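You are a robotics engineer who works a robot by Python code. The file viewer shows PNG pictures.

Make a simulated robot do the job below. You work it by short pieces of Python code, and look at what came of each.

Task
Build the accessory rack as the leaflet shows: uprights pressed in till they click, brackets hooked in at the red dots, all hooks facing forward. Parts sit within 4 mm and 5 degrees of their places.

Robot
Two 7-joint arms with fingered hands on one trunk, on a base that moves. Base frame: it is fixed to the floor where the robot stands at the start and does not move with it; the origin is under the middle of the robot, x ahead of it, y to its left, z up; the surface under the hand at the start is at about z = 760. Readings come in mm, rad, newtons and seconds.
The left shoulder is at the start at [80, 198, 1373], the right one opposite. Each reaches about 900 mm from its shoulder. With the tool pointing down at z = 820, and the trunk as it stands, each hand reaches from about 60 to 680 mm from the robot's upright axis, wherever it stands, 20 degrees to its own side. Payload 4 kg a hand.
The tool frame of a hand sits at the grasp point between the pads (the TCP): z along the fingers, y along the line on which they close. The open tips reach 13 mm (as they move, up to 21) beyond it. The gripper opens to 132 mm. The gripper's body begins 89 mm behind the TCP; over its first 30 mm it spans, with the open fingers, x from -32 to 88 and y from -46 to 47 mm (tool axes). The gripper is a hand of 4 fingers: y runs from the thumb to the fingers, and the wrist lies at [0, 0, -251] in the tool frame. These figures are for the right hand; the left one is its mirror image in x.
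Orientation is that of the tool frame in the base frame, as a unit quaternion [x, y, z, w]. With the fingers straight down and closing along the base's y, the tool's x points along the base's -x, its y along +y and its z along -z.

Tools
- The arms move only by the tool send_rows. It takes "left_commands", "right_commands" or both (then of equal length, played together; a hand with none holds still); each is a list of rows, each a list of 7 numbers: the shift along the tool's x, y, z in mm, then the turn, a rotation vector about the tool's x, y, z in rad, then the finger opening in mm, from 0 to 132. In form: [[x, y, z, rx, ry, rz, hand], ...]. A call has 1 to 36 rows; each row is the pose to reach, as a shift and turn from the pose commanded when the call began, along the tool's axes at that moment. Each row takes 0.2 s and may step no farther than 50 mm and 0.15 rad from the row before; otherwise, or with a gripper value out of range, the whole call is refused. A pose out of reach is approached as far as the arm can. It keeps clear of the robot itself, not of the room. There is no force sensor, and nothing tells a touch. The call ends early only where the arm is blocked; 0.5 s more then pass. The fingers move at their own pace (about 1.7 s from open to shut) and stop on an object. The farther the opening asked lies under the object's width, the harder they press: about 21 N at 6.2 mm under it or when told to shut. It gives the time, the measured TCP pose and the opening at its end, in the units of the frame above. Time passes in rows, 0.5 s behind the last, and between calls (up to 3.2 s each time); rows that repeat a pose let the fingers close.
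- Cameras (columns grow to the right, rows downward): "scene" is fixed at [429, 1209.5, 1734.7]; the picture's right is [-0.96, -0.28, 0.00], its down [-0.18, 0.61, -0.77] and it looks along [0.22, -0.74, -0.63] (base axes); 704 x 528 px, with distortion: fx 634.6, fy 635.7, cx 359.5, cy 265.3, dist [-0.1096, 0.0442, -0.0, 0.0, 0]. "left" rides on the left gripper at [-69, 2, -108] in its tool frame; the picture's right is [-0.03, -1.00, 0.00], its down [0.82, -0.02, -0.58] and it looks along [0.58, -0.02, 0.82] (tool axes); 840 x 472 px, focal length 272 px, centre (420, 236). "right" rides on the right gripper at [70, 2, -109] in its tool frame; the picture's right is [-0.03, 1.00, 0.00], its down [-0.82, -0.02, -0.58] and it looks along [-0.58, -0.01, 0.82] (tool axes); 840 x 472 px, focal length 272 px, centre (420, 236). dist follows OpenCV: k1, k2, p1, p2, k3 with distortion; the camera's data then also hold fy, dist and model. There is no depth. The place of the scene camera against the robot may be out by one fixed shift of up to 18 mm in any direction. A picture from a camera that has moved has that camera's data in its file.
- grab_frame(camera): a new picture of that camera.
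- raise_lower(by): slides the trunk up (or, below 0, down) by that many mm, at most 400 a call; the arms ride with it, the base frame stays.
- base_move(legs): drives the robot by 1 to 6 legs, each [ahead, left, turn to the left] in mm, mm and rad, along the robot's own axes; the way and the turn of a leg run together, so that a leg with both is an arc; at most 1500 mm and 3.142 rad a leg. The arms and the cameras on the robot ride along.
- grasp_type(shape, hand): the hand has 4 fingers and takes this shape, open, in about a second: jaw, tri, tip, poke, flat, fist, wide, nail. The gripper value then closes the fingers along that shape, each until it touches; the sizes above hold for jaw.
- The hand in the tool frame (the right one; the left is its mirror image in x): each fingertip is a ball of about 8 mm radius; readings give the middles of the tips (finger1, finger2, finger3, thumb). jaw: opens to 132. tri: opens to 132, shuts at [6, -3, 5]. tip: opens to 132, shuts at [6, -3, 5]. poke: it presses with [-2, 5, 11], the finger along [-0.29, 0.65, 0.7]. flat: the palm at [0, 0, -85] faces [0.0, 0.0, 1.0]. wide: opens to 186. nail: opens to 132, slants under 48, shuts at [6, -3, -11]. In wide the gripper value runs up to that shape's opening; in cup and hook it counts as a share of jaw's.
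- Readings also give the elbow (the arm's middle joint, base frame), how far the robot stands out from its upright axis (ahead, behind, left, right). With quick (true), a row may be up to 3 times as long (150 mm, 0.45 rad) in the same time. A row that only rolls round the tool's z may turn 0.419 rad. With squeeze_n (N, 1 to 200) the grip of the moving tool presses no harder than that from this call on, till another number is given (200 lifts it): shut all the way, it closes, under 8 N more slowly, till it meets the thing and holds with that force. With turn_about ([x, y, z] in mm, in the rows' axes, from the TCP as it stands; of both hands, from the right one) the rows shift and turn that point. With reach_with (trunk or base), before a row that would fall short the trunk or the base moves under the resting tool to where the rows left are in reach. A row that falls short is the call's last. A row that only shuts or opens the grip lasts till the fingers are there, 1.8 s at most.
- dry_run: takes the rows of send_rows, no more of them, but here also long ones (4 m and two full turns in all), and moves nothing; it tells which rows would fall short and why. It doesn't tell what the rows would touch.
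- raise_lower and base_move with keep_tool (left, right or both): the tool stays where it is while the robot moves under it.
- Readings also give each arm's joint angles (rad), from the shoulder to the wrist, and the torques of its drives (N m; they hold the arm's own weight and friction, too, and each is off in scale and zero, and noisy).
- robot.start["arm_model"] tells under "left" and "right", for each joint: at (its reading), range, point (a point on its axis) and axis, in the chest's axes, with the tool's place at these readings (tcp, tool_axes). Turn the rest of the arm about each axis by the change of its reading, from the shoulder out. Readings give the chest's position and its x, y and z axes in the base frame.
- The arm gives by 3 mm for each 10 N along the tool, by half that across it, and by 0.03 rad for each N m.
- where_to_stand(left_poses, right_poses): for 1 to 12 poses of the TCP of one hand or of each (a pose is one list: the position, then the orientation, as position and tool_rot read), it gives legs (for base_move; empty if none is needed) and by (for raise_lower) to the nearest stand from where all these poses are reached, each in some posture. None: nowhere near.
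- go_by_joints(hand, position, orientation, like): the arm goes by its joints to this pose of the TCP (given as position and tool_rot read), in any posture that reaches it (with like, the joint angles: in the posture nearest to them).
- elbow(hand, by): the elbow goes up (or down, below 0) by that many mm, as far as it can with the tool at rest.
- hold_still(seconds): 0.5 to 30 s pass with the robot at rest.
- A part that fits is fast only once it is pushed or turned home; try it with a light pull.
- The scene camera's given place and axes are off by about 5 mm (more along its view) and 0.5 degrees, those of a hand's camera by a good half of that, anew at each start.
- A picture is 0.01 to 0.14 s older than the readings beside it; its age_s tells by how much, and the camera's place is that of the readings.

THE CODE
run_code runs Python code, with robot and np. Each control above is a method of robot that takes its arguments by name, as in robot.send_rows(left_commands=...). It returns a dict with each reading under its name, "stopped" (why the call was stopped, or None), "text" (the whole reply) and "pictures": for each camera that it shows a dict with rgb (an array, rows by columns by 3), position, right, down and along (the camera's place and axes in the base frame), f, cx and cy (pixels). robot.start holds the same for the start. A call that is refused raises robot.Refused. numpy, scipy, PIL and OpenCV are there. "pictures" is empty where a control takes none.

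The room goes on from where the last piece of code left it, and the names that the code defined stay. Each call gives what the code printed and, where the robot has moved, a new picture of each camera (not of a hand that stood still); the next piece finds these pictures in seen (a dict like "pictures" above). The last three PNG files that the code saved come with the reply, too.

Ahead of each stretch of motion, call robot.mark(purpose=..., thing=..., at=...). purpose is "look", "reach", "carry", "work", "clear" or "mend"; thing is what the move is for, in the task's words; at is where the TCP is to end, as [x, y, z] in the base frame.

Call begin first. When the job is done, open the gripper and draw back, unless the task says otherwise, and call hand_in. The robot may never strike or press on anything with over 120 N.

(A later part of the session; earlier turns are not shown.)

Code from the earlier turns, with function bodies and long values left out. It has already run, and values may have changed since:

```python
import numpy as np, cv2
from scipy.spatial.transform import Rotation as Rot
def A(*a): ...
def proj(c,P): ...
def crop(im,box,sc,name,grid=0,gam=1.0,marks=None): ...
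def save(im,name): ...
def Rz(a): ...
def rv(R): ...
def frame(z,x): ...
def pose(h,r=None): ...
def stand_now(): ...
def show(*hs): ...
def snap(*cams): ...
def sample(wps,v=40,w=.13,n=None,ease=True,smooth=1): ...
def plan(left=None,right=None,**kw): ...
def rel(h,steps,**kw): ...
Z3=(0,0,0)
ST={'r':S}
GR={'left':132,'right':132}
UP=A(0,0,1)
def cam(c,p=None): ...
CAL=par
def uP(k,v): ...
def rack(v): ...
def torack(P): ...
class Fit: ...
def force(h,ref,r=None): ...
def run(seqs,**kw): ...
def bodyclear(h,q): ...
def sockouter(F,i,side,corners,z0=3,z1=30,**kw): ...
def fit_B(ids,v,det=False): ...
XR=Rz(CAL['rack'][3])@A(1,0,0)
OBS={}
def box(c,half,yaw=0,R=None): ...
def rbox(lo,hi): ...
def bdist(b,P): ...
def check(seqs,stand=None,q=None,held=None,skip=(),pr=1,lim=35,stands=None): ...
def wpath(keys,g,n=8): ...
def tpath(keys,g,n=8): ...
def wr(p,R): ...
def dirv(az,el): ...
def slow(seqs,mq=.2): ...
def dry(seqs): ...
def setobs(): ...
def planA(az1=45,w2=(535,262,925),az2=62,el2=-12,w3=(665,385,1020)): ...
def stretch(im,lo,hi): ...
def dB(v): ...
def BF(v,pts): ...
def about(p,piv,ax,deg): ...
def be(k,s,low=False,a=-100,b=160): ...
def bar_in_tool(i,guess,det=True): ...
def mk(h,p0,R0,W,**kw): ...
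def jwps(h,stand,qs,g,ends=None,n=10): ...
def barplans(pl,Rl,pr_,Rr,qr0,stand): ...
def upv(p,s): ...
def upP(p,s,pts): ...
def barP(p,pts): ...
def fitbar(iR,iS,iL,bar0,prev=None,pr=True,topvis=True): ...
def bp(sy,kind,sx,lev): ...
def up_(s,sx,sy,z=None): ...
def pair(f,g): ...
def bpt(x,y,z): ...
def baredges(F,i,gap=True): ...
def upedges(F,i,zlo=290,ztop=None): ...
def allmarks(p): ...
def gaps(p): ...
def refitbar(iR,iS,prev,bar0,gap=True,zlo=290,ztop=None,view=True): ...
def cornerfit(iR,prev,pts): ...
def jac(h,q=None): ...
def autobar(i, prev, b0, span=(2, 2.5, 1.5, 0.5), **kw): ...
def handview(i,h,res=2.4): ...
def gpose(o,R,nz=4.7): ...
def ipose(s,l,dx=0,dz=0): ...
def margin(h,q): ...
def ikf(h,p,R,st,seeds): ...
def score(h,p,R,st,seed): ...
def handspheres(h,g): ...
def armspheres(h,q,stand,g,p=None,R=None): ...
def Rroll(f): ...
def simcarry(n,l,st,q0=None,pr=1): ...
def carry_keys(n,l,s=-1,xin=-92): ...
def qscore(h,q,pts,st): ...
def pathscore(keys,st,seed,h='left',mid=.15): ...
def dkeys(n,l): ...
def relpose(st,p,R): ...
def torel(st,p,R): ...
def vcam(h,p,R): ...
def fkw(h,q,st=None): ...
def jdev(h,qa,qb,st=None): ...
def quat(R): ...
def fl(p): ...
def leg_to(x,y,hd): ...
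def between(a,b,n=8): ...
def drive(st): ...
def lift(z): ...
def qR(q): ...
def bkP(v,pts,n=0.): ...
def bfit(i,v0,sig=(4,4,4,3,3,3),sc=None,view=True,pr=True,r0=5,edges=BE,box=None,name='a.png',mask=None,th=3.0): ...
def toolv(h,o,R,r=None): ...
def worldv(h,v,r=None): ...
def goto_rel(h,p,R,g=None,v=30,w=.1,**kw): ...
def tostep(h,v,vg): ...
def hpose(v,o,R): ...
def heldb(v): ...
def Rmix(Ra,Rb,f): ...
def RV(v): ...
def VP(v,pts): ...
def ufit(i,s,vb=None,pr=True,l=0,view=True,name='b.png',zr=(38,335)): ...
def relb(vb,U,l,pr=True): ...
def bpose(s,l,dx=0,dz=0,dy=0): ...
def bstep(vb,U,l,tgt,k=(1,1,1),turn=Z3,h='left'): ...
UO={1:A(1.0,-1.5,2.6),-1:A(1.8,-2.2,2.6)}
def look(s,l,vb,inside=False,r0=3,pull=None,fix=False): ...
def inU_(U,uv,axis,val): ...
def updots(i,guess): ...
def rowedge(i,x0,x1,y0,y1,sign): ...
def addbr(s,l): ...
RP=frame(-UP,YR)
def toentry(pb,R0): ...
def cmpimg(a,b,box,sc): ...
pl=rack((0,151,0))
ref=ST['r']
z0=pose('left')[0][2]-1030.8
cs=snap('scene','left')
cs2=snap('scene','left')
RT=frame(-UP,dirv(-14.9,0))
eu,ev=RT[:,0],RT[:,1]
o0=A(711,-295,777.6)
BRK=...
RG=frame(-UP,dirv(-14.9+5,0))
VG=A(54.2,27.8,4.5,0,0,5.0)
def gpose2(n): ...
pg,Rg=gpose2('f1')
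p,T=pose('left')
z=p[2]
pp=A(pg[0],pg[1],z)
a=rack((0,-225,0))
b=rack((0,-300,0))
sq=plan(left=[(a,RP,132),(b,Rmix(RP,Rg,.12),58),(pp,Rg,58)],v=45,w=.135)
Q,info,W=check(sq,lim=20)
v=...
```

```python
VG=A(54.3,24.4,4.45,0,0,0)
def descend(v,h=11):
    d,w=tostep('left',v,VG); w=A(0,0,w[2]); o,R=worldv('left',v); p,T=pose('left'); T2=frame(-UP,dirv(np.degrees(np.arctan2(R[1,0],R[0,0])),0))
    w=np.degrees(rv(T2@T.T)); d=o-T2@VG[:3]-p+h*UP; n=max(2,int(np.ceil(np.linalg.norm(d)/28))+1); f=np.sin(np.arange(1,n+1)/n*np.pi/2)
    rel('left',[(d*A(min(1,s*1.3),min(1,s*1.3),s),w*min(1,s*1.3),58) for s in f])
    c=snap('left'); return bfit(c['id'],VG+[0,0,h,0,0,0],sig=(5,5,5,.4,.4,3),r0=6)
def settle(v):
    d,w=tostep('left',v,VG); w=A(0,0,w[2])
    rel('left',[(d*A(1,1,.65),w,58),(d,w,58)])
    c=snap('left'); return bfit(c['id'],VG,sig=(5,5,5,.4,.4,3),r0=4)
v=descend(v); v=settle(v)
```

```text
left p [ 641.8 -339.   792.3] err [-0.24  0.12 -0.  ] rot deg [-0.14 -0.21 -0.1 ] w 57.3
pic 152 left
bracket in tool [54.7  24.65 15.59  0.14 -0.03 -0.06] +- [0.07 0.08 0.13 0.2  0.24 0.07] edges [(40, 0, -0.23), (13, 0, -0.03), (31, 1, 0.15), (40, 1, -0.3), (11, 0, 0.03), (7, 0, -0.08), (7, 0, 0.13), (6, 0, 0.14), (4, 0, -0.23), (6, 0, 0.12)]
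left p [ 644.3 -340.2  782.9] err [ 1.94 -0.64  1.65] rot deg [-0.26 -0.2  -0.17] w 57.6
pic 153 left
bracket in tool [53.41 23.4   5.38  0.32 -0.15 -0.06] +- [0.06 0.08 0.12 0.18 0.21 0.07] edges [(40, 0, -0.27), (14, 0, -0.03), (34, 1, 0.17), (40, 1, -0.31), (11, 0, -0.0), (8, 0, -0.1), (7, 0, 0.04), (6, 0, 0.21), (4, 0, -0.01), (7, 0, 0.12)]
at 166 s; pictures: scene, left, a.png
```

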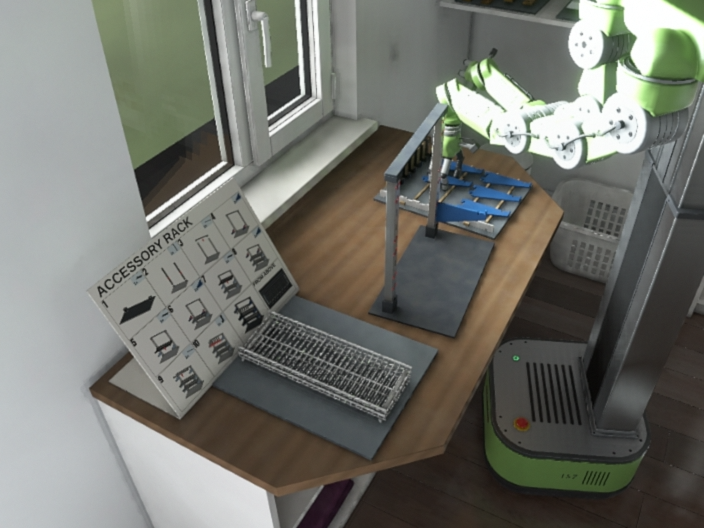

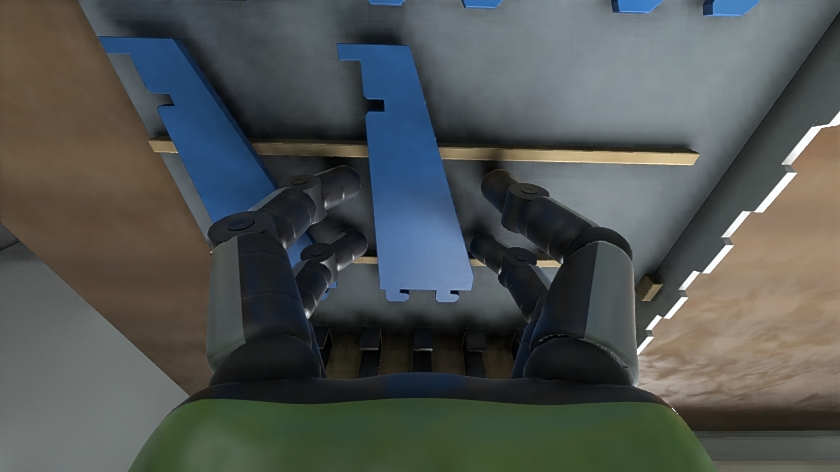

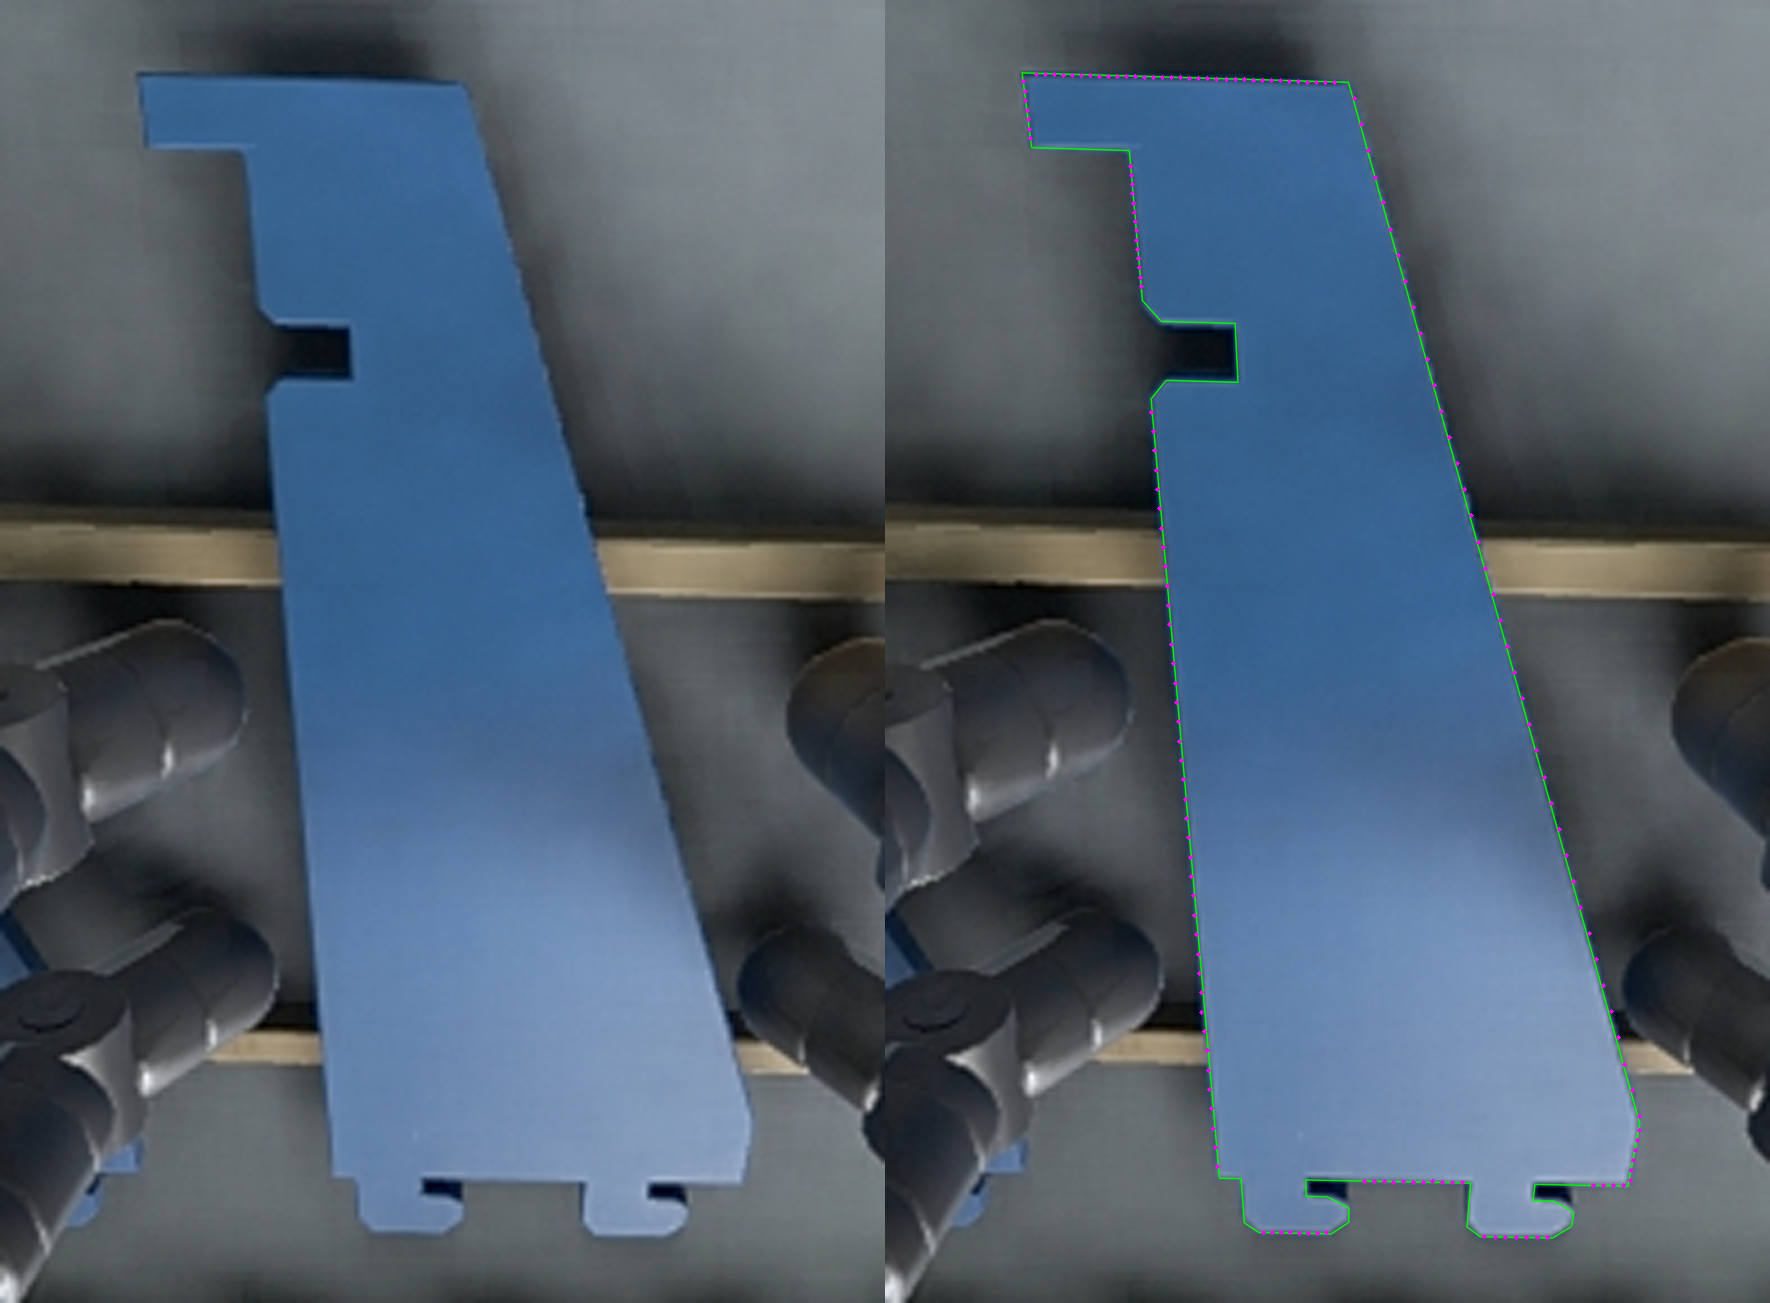

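```python
def grab(v,up=(4,11,21,33,43,48),at=None):
    d,w=tostep('left',v,VG); d=d*A(.6,.6,1)
    rel('left',[(d,Z3,58),(d,Z3,0)],squeeze_n=6); print(ST['r']['left_fingertips'])
    c=snap('left'); v=bfit(c['id'],A(54,27.7,4.5,0,0,4.9),sig=(5,5,1,1,1,4),r0=6,name='b.png'); f=np.array(ST['r']['left_fingertips'])
    if abs(f[1,1]-f[2,1]-61)<4 and abs(f[0,1]-f[3,1]-48)<4 and abs(v[2]-4.5)<1.2:
        robot.mark(purpose='carry',thing='bracket',at=fl(at))
        rel('left',[(A(0,0,z),Z3,0) for z in up]); c=snap('left'); v2=bfit(c['id'],v,sig=(5,5,1,1,1,4),r0=4); return v,v2
    print('GRIP DOUBTFUL'); return v,v
vg,v=grab(v,at=hpose(A(54,27.8,4.8,0,0,5),*bpose(1,0))[0]); show('left')
```

```text
left p [ 644.  -338.4  782.8] err [2.02 0.49 2.21] rot deg [-0.03 -0.23 -0.17] w 34.8
[[-17.9, 26.5, 4.6], [16.9, 29.7, 5.9], [17.6, -30.6, 4.7], [-18.8, -20.9, 5.5]]
pic 154 left
bracket in tool [53.35 26.87  4.73 -0.17 -0.07  5.15] +- [0.06 0.07 0.12 0.19 0.18 0.05] edges [(25, 0, -0.32), (14, 0, -0.06), (34, 1, 0.21), (30, 0, -0.12), (11, 0, -0.14), (8, 0, 0.06), (7, 0, 0.09), (6, 0, 0.15), (4, 0, -0.14), (7, 0, 0.17)]
left p [ 641.9 -338.2  829.3] err [-0.08  0.69  0.71] rot deg [-0.14 -0.21 -0.17] w 34.8
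pic 155 left
bracket in tool [53.39 27.    4.89  0.2   0.13  5.17] +- [0.06 0.09 0.11 0.19 0.17 0.06] edges [(25, 0, -0.16), (14, 0, 0.02), (34, 1, 0.13), (31, 0, -0.03), (11, 0, -0.1), (8, 0, 0.02), (7, 0, -0.0), (6, 0, 0.28), (4, 0, -0.18), (7, 0, 0.02)]
left p [ 641.9 -338.2  829.3] x [0.9656, -0.2598, 0.0042] z [0.0037, -0.0025, -1.0] w 34.8 q [-0.99  0.79  0.37  0.52  0.69 -2.06 -0.33] elb [427.4, -113.5, 1088.8]
t 170.1 stand [ 189.7 -111.8   10.  1238.4]
at 170 s; pictures: scene, left, b.png, a.png
```

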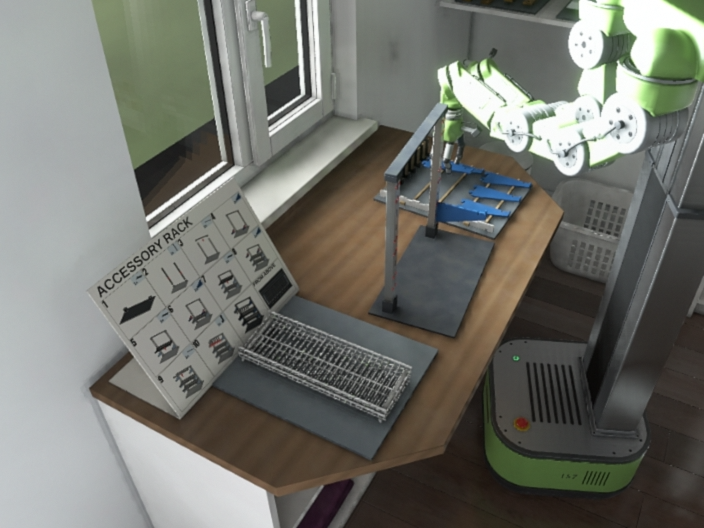

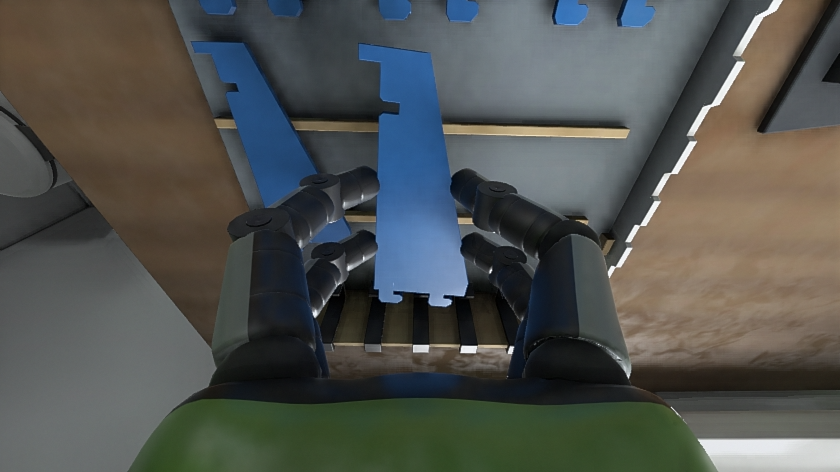

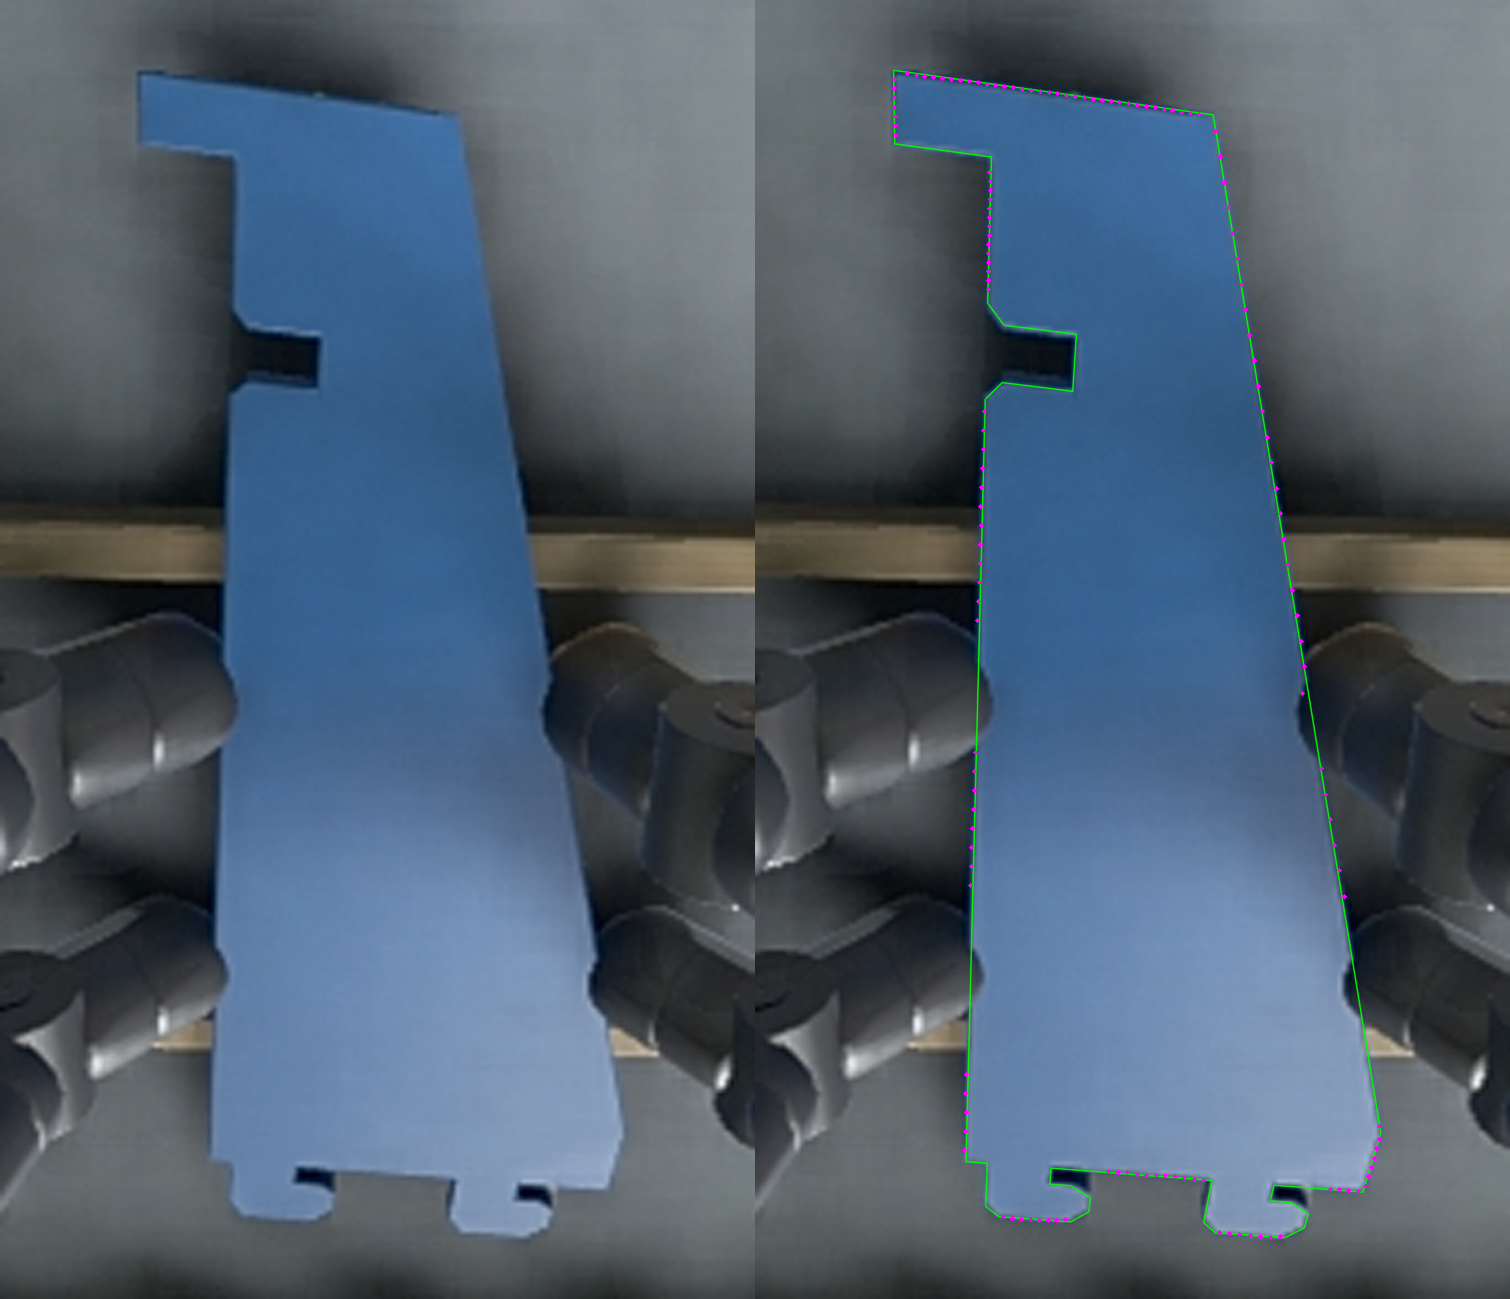

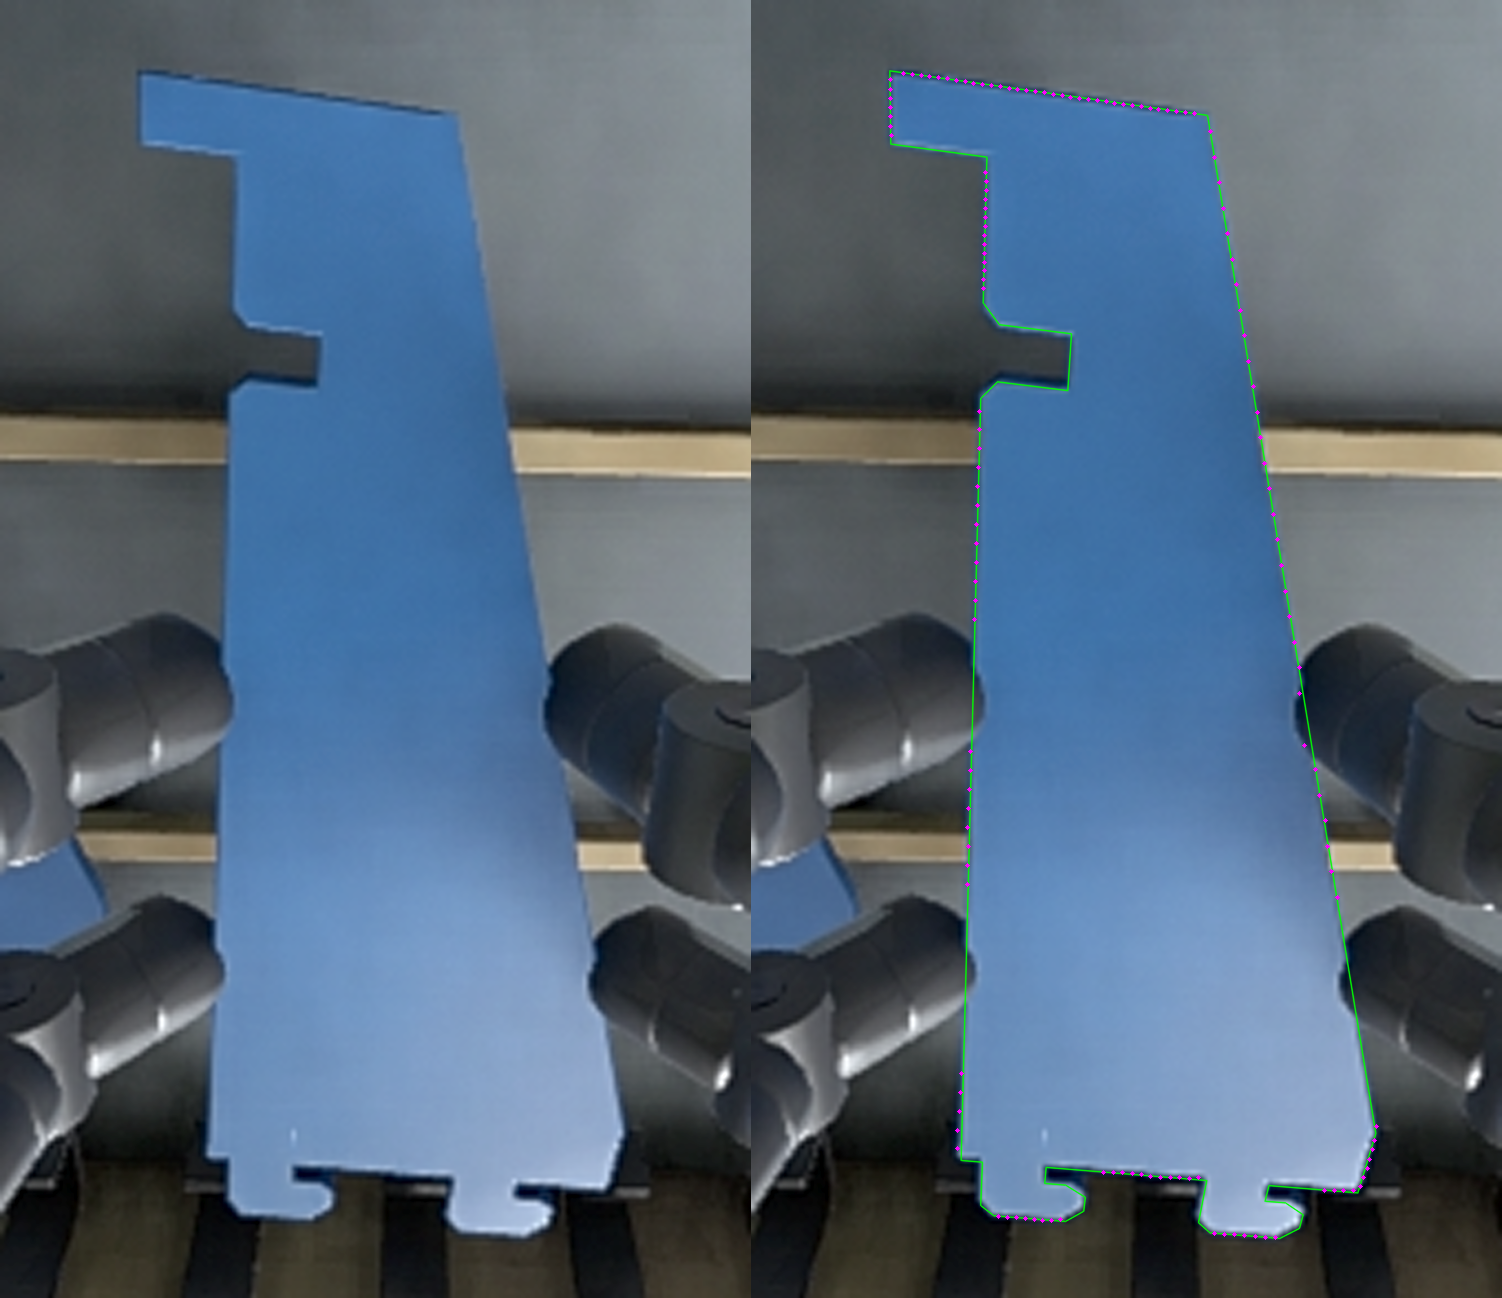

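```python
def Bbox(lo,hi): lo=A(lo);hi=A(hi); c=uP('B',[(lo+hi)/2*A(1,1,0)])[0]; c[2]=(lo[2]+hi[2])/2; return box(c,(hi-lo)/2,-11.65)
OBS['shelves']=Bbox((-55,24,767),(285,137,799)); OBS['rim1']=Bbox((-55,22,767),(285,30,811)); OBS['rim2']=Bbox((-55,131,767),(285,139,811)); OBS['rim3']=Bbox((-58,24,767),(-50,137,811))
vh=A(53.4,27,4.75,.1,0,5.2); SL=(165,245,5)
def plan_left(l,vh,SL,zc,roll=1.0,pmid=None,dx=-19):
    p0,R0=pose('left'); s0=stand_now(); o,R=bpose(1,l,dx,8); o=o+Rz(CAL['rack'][3])@(UO[1]*A(1,1,0)); R=Rot.from_rotvec(XR*np.radians(roll)).as_matrix()@R
    pe,Re=hpose(vh,o,R); Rm=Rz(s0[2]-SL[2])@Rmix(Rz(SL[2]-s0[2])@R0,Re,.62)
    k1=[(p0,R0),(p0*.45+pmid*.55+[0,0,-12],Rmix(R0,Rm,.3)),(pmid,Rm)]
    s1=plan(left=tpath(k1,0),v=36,w=.11); H={'left':heldb(vh)}
    Q,i1,W1=check(s1,held=H,lim=30); s_end=SL+(s0[3],); GRs=GR['left']
    _,_,W2=check({},q=Q,stands=between(s0,s_end,12),held=H,lim=40)
    pa,Ra=relpose(s_end,*torel(s0,pmid,Rm)); print('after the drive',torack(pa))
    return s1,Q,s_end,pa,Ra,pe,Re
def final_left(pa,Ra,pe,Re):
    return tpath([(pa,Ra),(pa*.45+pe*.55+[0,0,8]-12*XR,Rmix(Ra,Re,.62)),(pe-8*XR+6*UP,Rmix(Ra,Re,.96)),(pe,Re)],0)
s1,Q,s_end,pa,Ra,pe,Re=plan_left(0,vh,SL,0,pmid=rack((-120,-255,178)))
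s2=sample([(pa,Ra,0)]+final_left(pa,Ra,pe,Re),v=32,w=.1); check({'left':s2},stand=s_end,q=Q,held={'left':heldb(vh)},lim=30);
```

```text
left rows 12 {'err': 0.05, 'dq': 0.23, 'q6': 2.15, 'lim': 0.46} q [-0.4  -0.68  1.19  1.54  1.73 -2.17 -0.34]
  clear: left/wrist/bar 11@5; left/wrist/upR 17@5; left/column 63@11; arms 79@(0, 'elbow', 'upper')
  clear: arms 121@(3, 'held', 'upper')
after the drive [-189.22   69.36  178.  ]
left rows 8 {'err': 0.02, 'dq': 0.14, 'q6': 2.11, 'lim': 0.57} q [-0.01 -0.15  0.7   0.85  2.29 -2.19 -0.89]
  clear: left/wrist/rim3 5@7; left/held/upL 7@7; left/wrist/rim2 11@7; left/forearm/rim3 13@7; left/wrist/shelves 14@7; left/neck/rim1 14@7; left/neck/rim3 18@7; left/neck/shelves 25@7; left/forearm/shelves 25@7; left/wrist/rim1 25@7; left/palm/rim1 26@7; left/held/sockL 26@7; left/forearm/rim2 26@7; left/column 27@4; arms 131@(0, 'held', 'upper')
at 170 s; pictures: none, as the robot has not moved
```

```python
def plan_left(l,vh,SL,pmid,roll=1.0,dx=-19,via=None,f=.62):
    p0,R0=pose('left'); s0=stand_now(); o,R=bpose(1,l,dx,8); o=o+Rz(CAL['rack'][3])@(UO[1]*A(1,1,0)); R=Rot.from_rotvec(XR*np.radians(roll)).as_matrix()@R
    pe,Re=hpose(vh,o,R); Rm=Rz(s0[2]-SL[2])@Rmix(Rz(SL[2]-s0[2])@R0,Re,f)
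    k1=[(p0,R0),(p0*.45+pmid*.55+(A(-22,-15,-14) if via is None else via),Rmix(R0,Rm,.25)),(pmid,Rm)]
    s1=plan(left=tpath(k1,0),v=36,w=.11); H={'left':heldb(vh)}
    Q,i1,W1=check(s1,held=H,lim=30); s_end=SL+(s0[3],)
    _,_,W2=check({},q=Q,stands=between(s0,s_end,12),held=H,lim=40)
    pa,Ra=relpose(s_end,*torel(s0,pmid,Rm)); print('after the drive',torack(pa))
    s2=sample([(pa,Ra,0)]+final_left(pa,Ra,pe,Re),v=32,w=.1); _,_,W3=check({'left':s2},stand=s_end,q=Q,held=H,lim=30)
    return s1,pe,Re,min(min(v[0] for v in W.values()) for W in(W1,W2))
s1,pe,Re,m=plan_left(0,vh,SL,rack((-122,-258,178)),roll=1.8)
if m>18 and dry(s1):
    run(s1); drive(SL); show('left'); cs=snap('scene','left'); v=bfit(cs[1]['id'],v,sig=(5,5,1,1,1,4),r0=4,view=False)
```

```text
left rows 12 {'err': 0.05, 'dq': 0.23, 'q6': 2.15, 'lim': 0.44} q [-0.42 -0.68  1.18  1.55  1.72 -2.16 -0.33]
  clear: left/column 64@11; arms 75@(0, 'elbow', 'upper')
  clear: arms 118@(1, 'held', 'upper')
after the drive [-191.47   66.54  178.  ]
left rows 8 {'err': 0.02, 'dq': 0.13, 'q6': 2.1, 'lim': 0.59} q [-0.01 -0.16  0.71  0.86  2.28 -2.18 -0.88]
  clear: left/held/upL 6@7; left/wrist/rim3 9@7; left/wrist/rim2 14@7; left/forearm/rim3 16@7; left/neck/rim1 17@7; left/wrist/shelves 17@7; left/neck/rim3 21@7; left/held/sockL 26@7; left/palm/rim1 26@7; left/column 27@4; left/neck/shelves 27@7; left/wrist/rim1 28@7; left/forearm/shelves 28@7; left/forearm/rim2 29@7; arms 128@(0, 'held', 'upper')
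DRY ['every row is in reach']
left err [ 1.59  1.59 -0.24] rot deg [ 0.08  0.22 -0.15] w 35.3
left p [466.4 156.3 944.5] x [0.9845, -0.1747, -0.0131] z [-0.1498, -0.8006, -0.5802] w 35.3 q [-0.41 -0.67  1.19  1.54  1.73 -2.18 -0.31] elb [231.0, 447.6, 978.0]
t 175.5 stand [ 163.9  244.2    5.5 1237.2]
pic 156 scene
pic 157 left
bracket in tool [53.62 27.03  4.89 -1.03  0.07  5.36] +- [0.06 0.09 0.16 0.24 0.18 0.05] edges [(14, 0, -0.46), (14, 0, -0.0), (34, 1, 0.13), (30, 0, -0.02), (11, 0, -0.37), (6, 0, 0.22), (7, 0, -0.11), (6, 0, 0.2), (4, 0, 0.2), (7, 0, 0.02)]
at 175 s; pictures: scene, right, left
```

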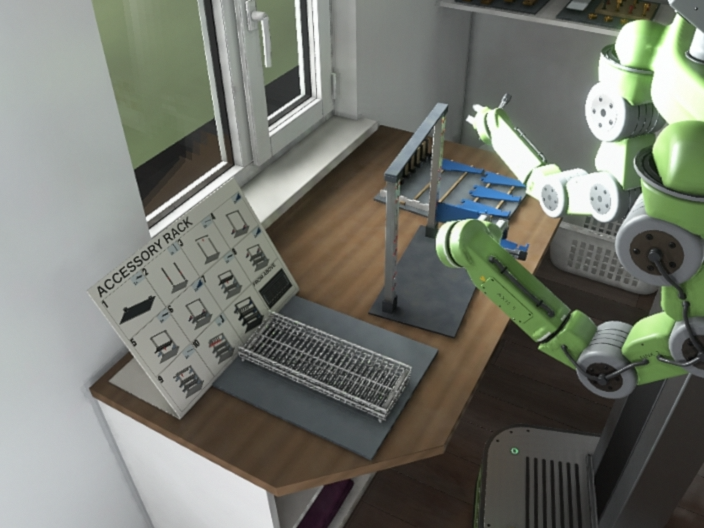

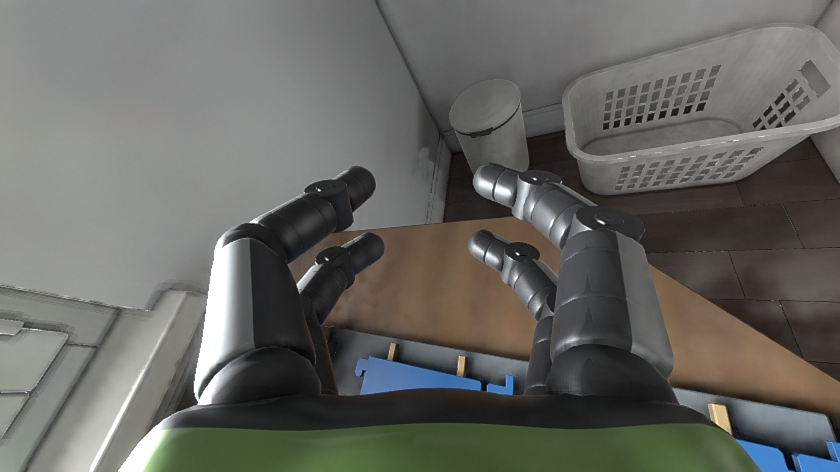

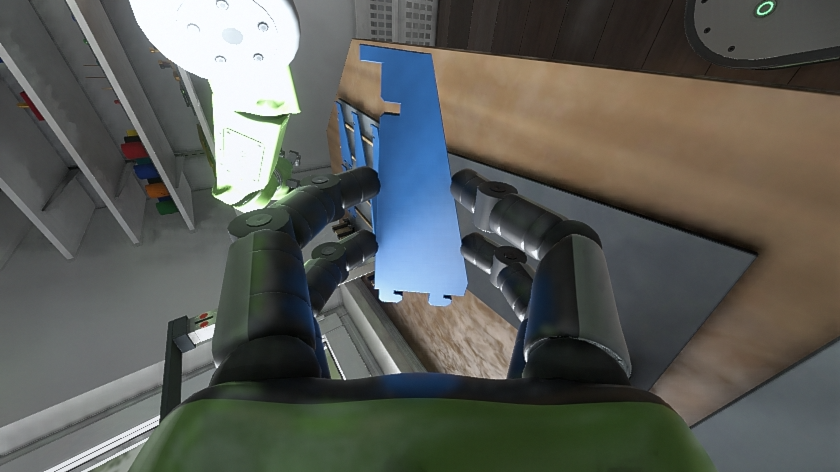

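```python
def BP(pts): pts=np.array(pts,float); P=uP('B',pts*A(1,1,0)); P[...,2]=pts[...,2]; return P
rim=lambda z:BP([(-55,26,z),(283,26,z),(283,135,z),(-55,135,z),(-55,26,z)])
def dl(P): return np.concatenate([np.linspace(a,b,10) for a,b in zip(P[:-1],P[1:])])
a=crop(cam(156),(230,295,425,430),7,None,marks=[proj(cam(156),dl(rim(809.5)))],gam=.8)
b=crop(cam(117),(0,270,210,472),5,None,marks=[proj(cam(117),dl(rim(809.5)))],gam=.7)
save(a,'a.png'); save(b,'b.png')
```

```text
at 175 s; pictures: a.png, b.png
```

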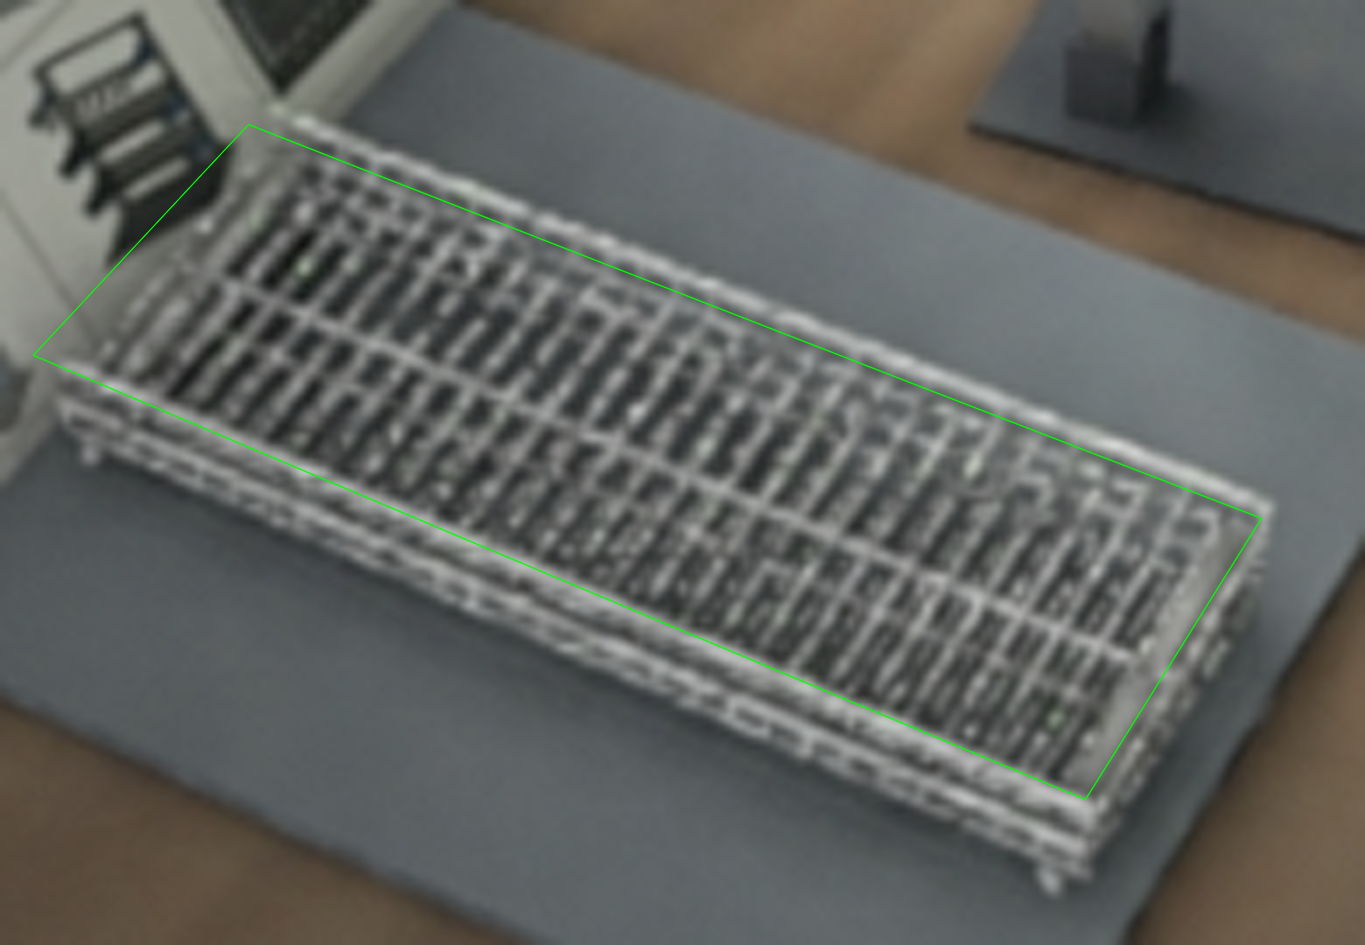

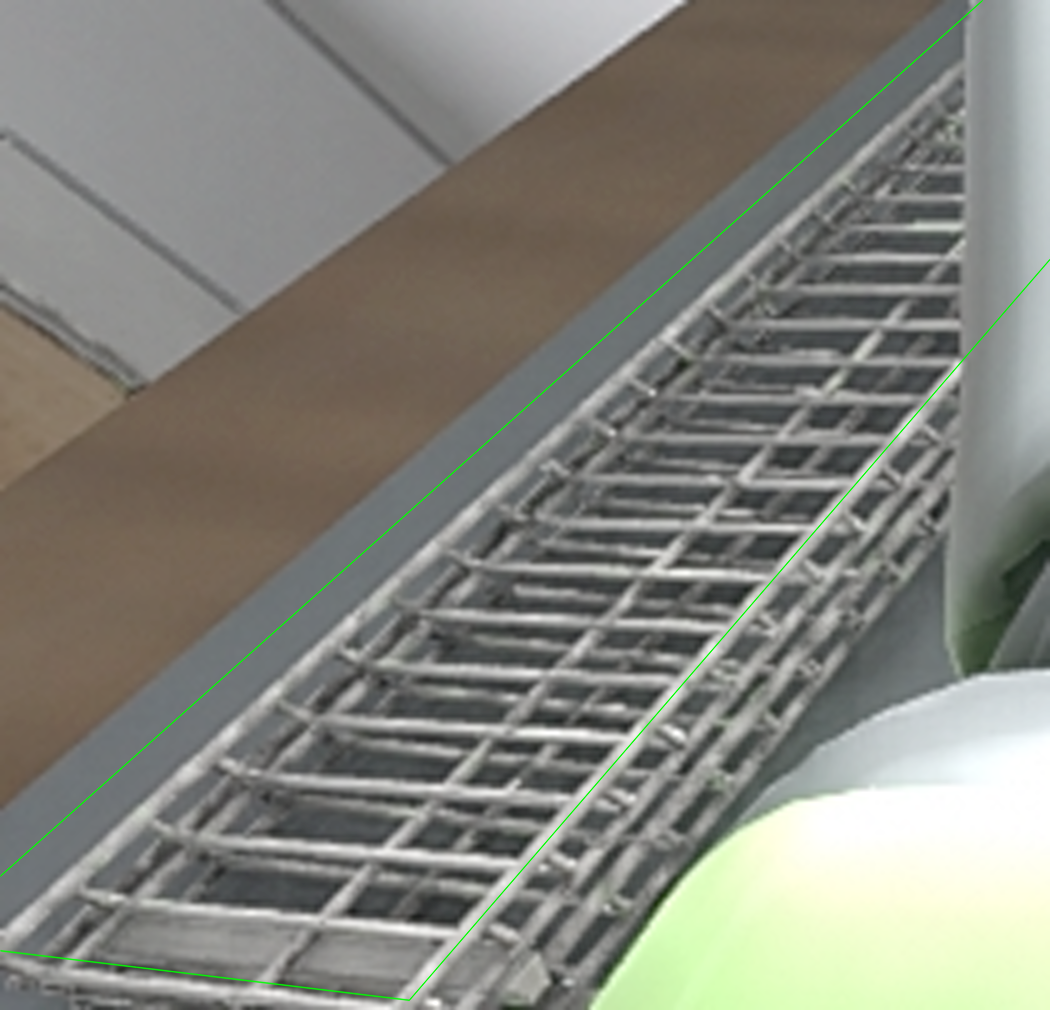

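```python
pa,Ra=pose('left'); s2=plan(left=final_left(pa,Ra,pe,Re),v=30,w=.09); Q,info,W=check(s2,held={'left':heldb(vh)},lim=20)
if W[('left','column')][0]>16 and dry(s2):
    run(s2); show('left'); vb,U=look(1,0,v,pull=(4.75,0,0),r0=4); cs=snap('scene')
```

```text
left rows 9 {'err': 0.01, 'dq': 0.12, 'q6': 2.12, 'lim': 0.59} q [-0.02 -0.15  0.71  0.85  2.28 -2.18 -0.88]
  clear: left/held/upL 6@8; left/wrist/rim3 9@8; left/wrist/rim2 14@8; left/forearm/rim3 16@8; left/neck/rim1 17@8; left/wrist/shelves 17@8; left/column 26@5; arms 128@(0, 'held', 'upper')
DRY ['every row is in reach']
left err [ 1.84  1.89 -1.84] rot deg [-0.21  0.19 -0.19] w 35.0
left p [586.2 229.8 855.3] x [0.9889, -0.1156, -0.0935] z [-0.1185, -0.9926, -0.0256] w 35.0 q [-0.03 -0.13  0.69  0.85  2.28 -2.18 -0.89] elb [319.6, 461.3, 946.1]
t 177.7 stand [ 163.2  248.4    5.5 1236.9]
pic 158 left
in hand [53.65 27.18  4.91 -0.44  0.12  5.48]
upright: shift (rack axes) [-0.85 -1.21 -0.99] turn [ 0.16 -0.08  0.  ] +- [0.38 0.12 0.32 0.09 0.11 0.38] dots 5 edges 23 med 0.23
hooks (depth in, y, z over seat) [-5.19  3.26  7.37] [-5.16  3.75  7.37] turn [ 0.87 -0.04 -0.05] root gap 16.2 16.15
pic 159 scene
at 178 s; pictures: scene, left, b.png
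```

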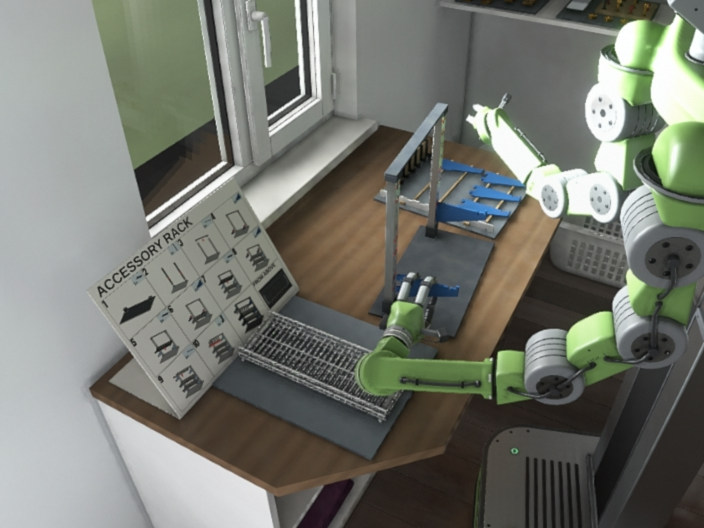

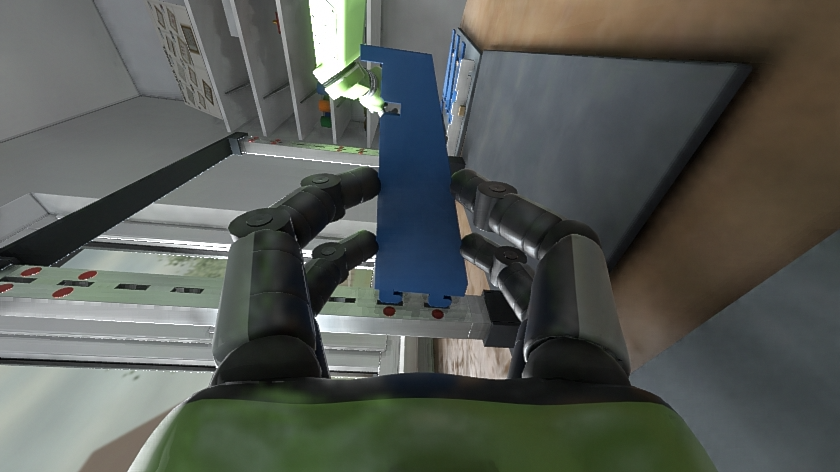

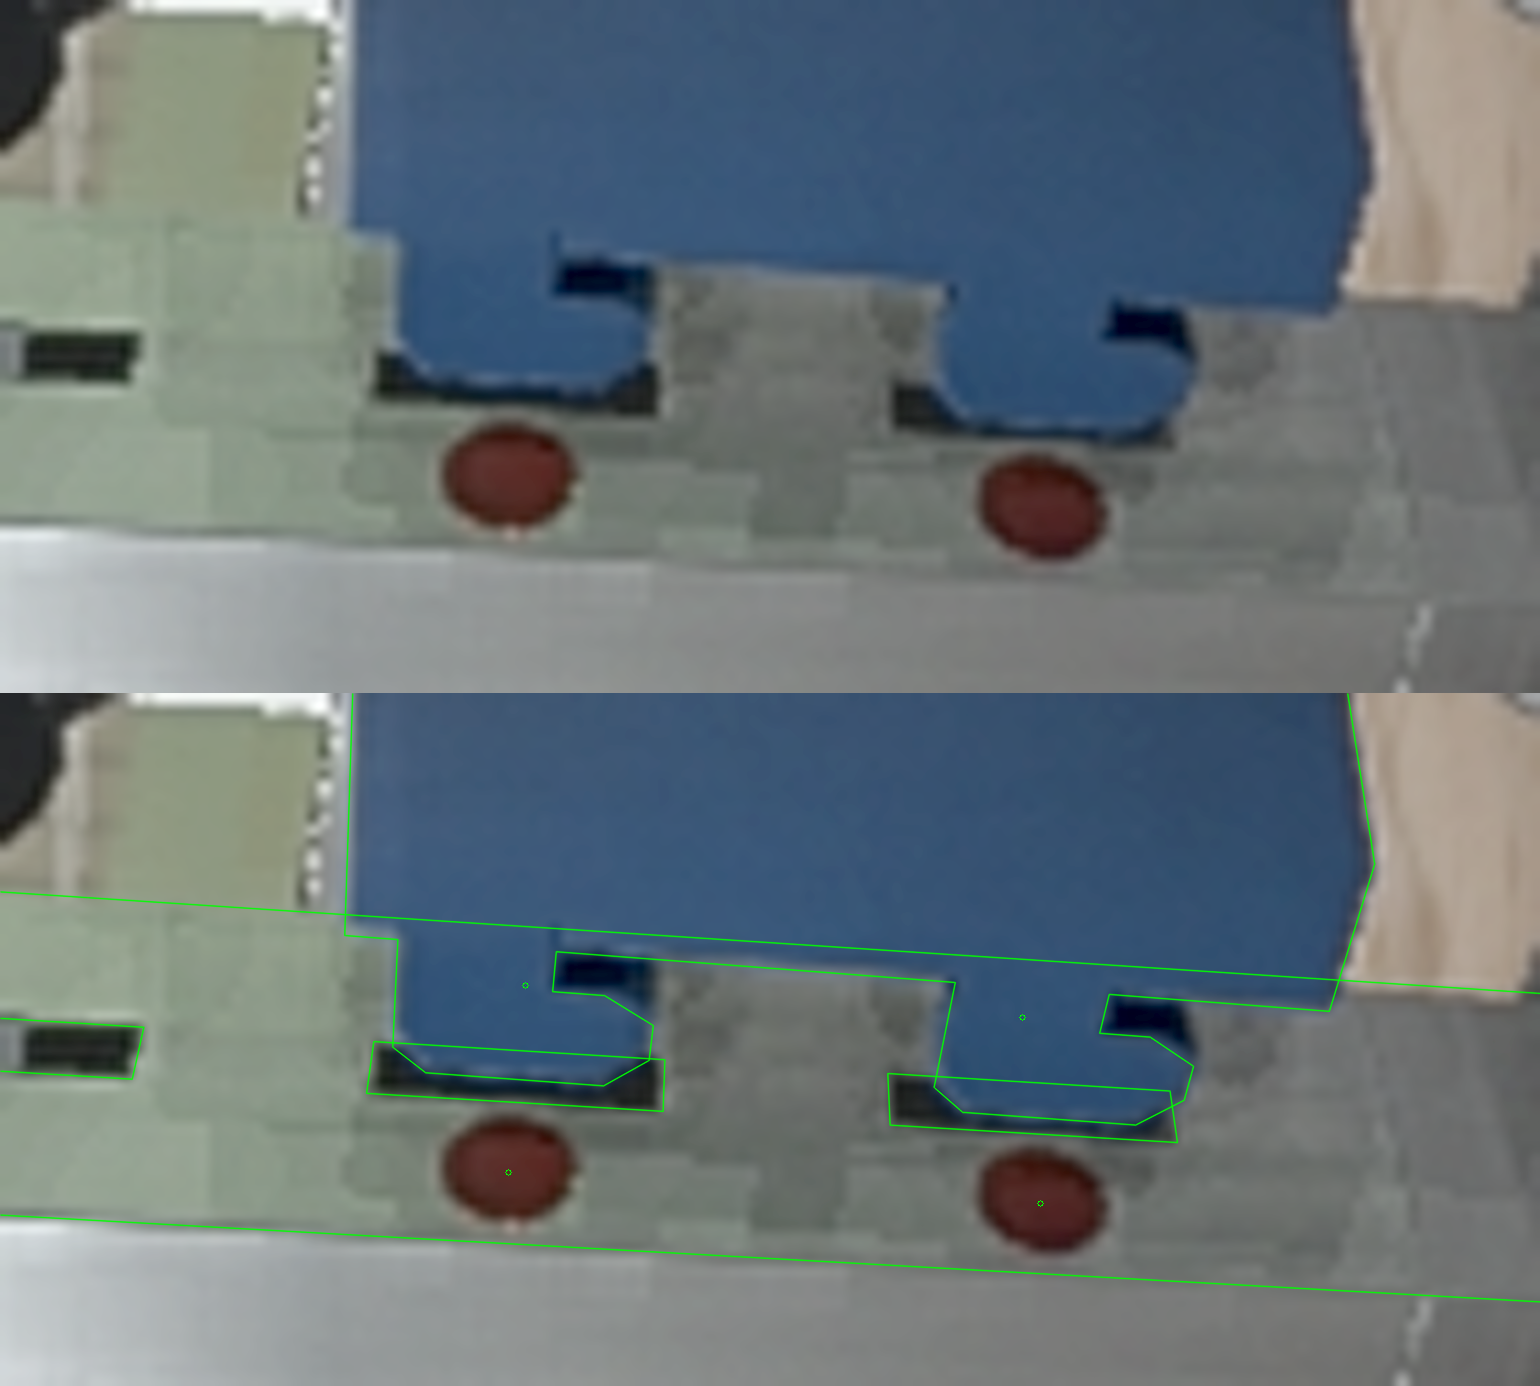

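```python
import inspect
print(vb,U)
print(relb(vb,U,0) if True else '')
```

```text
[53.65 27.18  4.91 -0.44  0.12  5.48] (array([ 89.11, -79.19,  11.93]), array([[ 1.  , -0.  , -0.09],
       [ 0.09, -0.02,  1.  ],
       [-0.  , -1.  , -0.02]]))
hooks (depth in, y, z over seat) [-5.19  3.26  7.37] [-5.16  3.75  7.37] turn [ 0.87 -0.04 -0.05] root gap 16.2 16.15
(array([[-5.19,  3.26,  7.37],
       [-5.16,  3.75,  7.37]]), array([ 0.87, -0.04, -0.05]))
at 178 s; pictures: none, as the robot has not moved
```

```python
d,w=bstep(vb,U,0,(-1.5,0,7.5),turn=(0.87,0,0)); print(d,w)
robot.mark(purpose='carry',thing='bracket',at=fl(pose('left')[0]+d))
rel('left',[(d*.6,w,0),(d,w,0)])
vb,U=look(1,0,vb,pull=(4.75,0,0))
```

```text
[ 3.24 -3.96  0.17] [0.   0.04 0.05]
left p [590.7 225.4 857.4] err [3.1  1.45 0.08] rot deg [-0.2   0.23 -0.16] w 35.2
pic 160 left
in hand [53.65 27.2   4.98 -0.4   0.14  5.48]
upright: shift (rack axes) [ 0.82 -0.79 -0.53] turn [0.01 0.01 0.01] +- [0.35 0.13 0.3  0.08 0.1  0.37] dots 5 edges 25 med 0.2
hooks (depth in, y, z over seat) [-1.88 -1.02  8.93] [-1.85 -0.43  8.93] turn [ 1.06 -0.05  0.04] root gap 12.89 12.84
at 178 s; pictures: scene, left, b.png
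```

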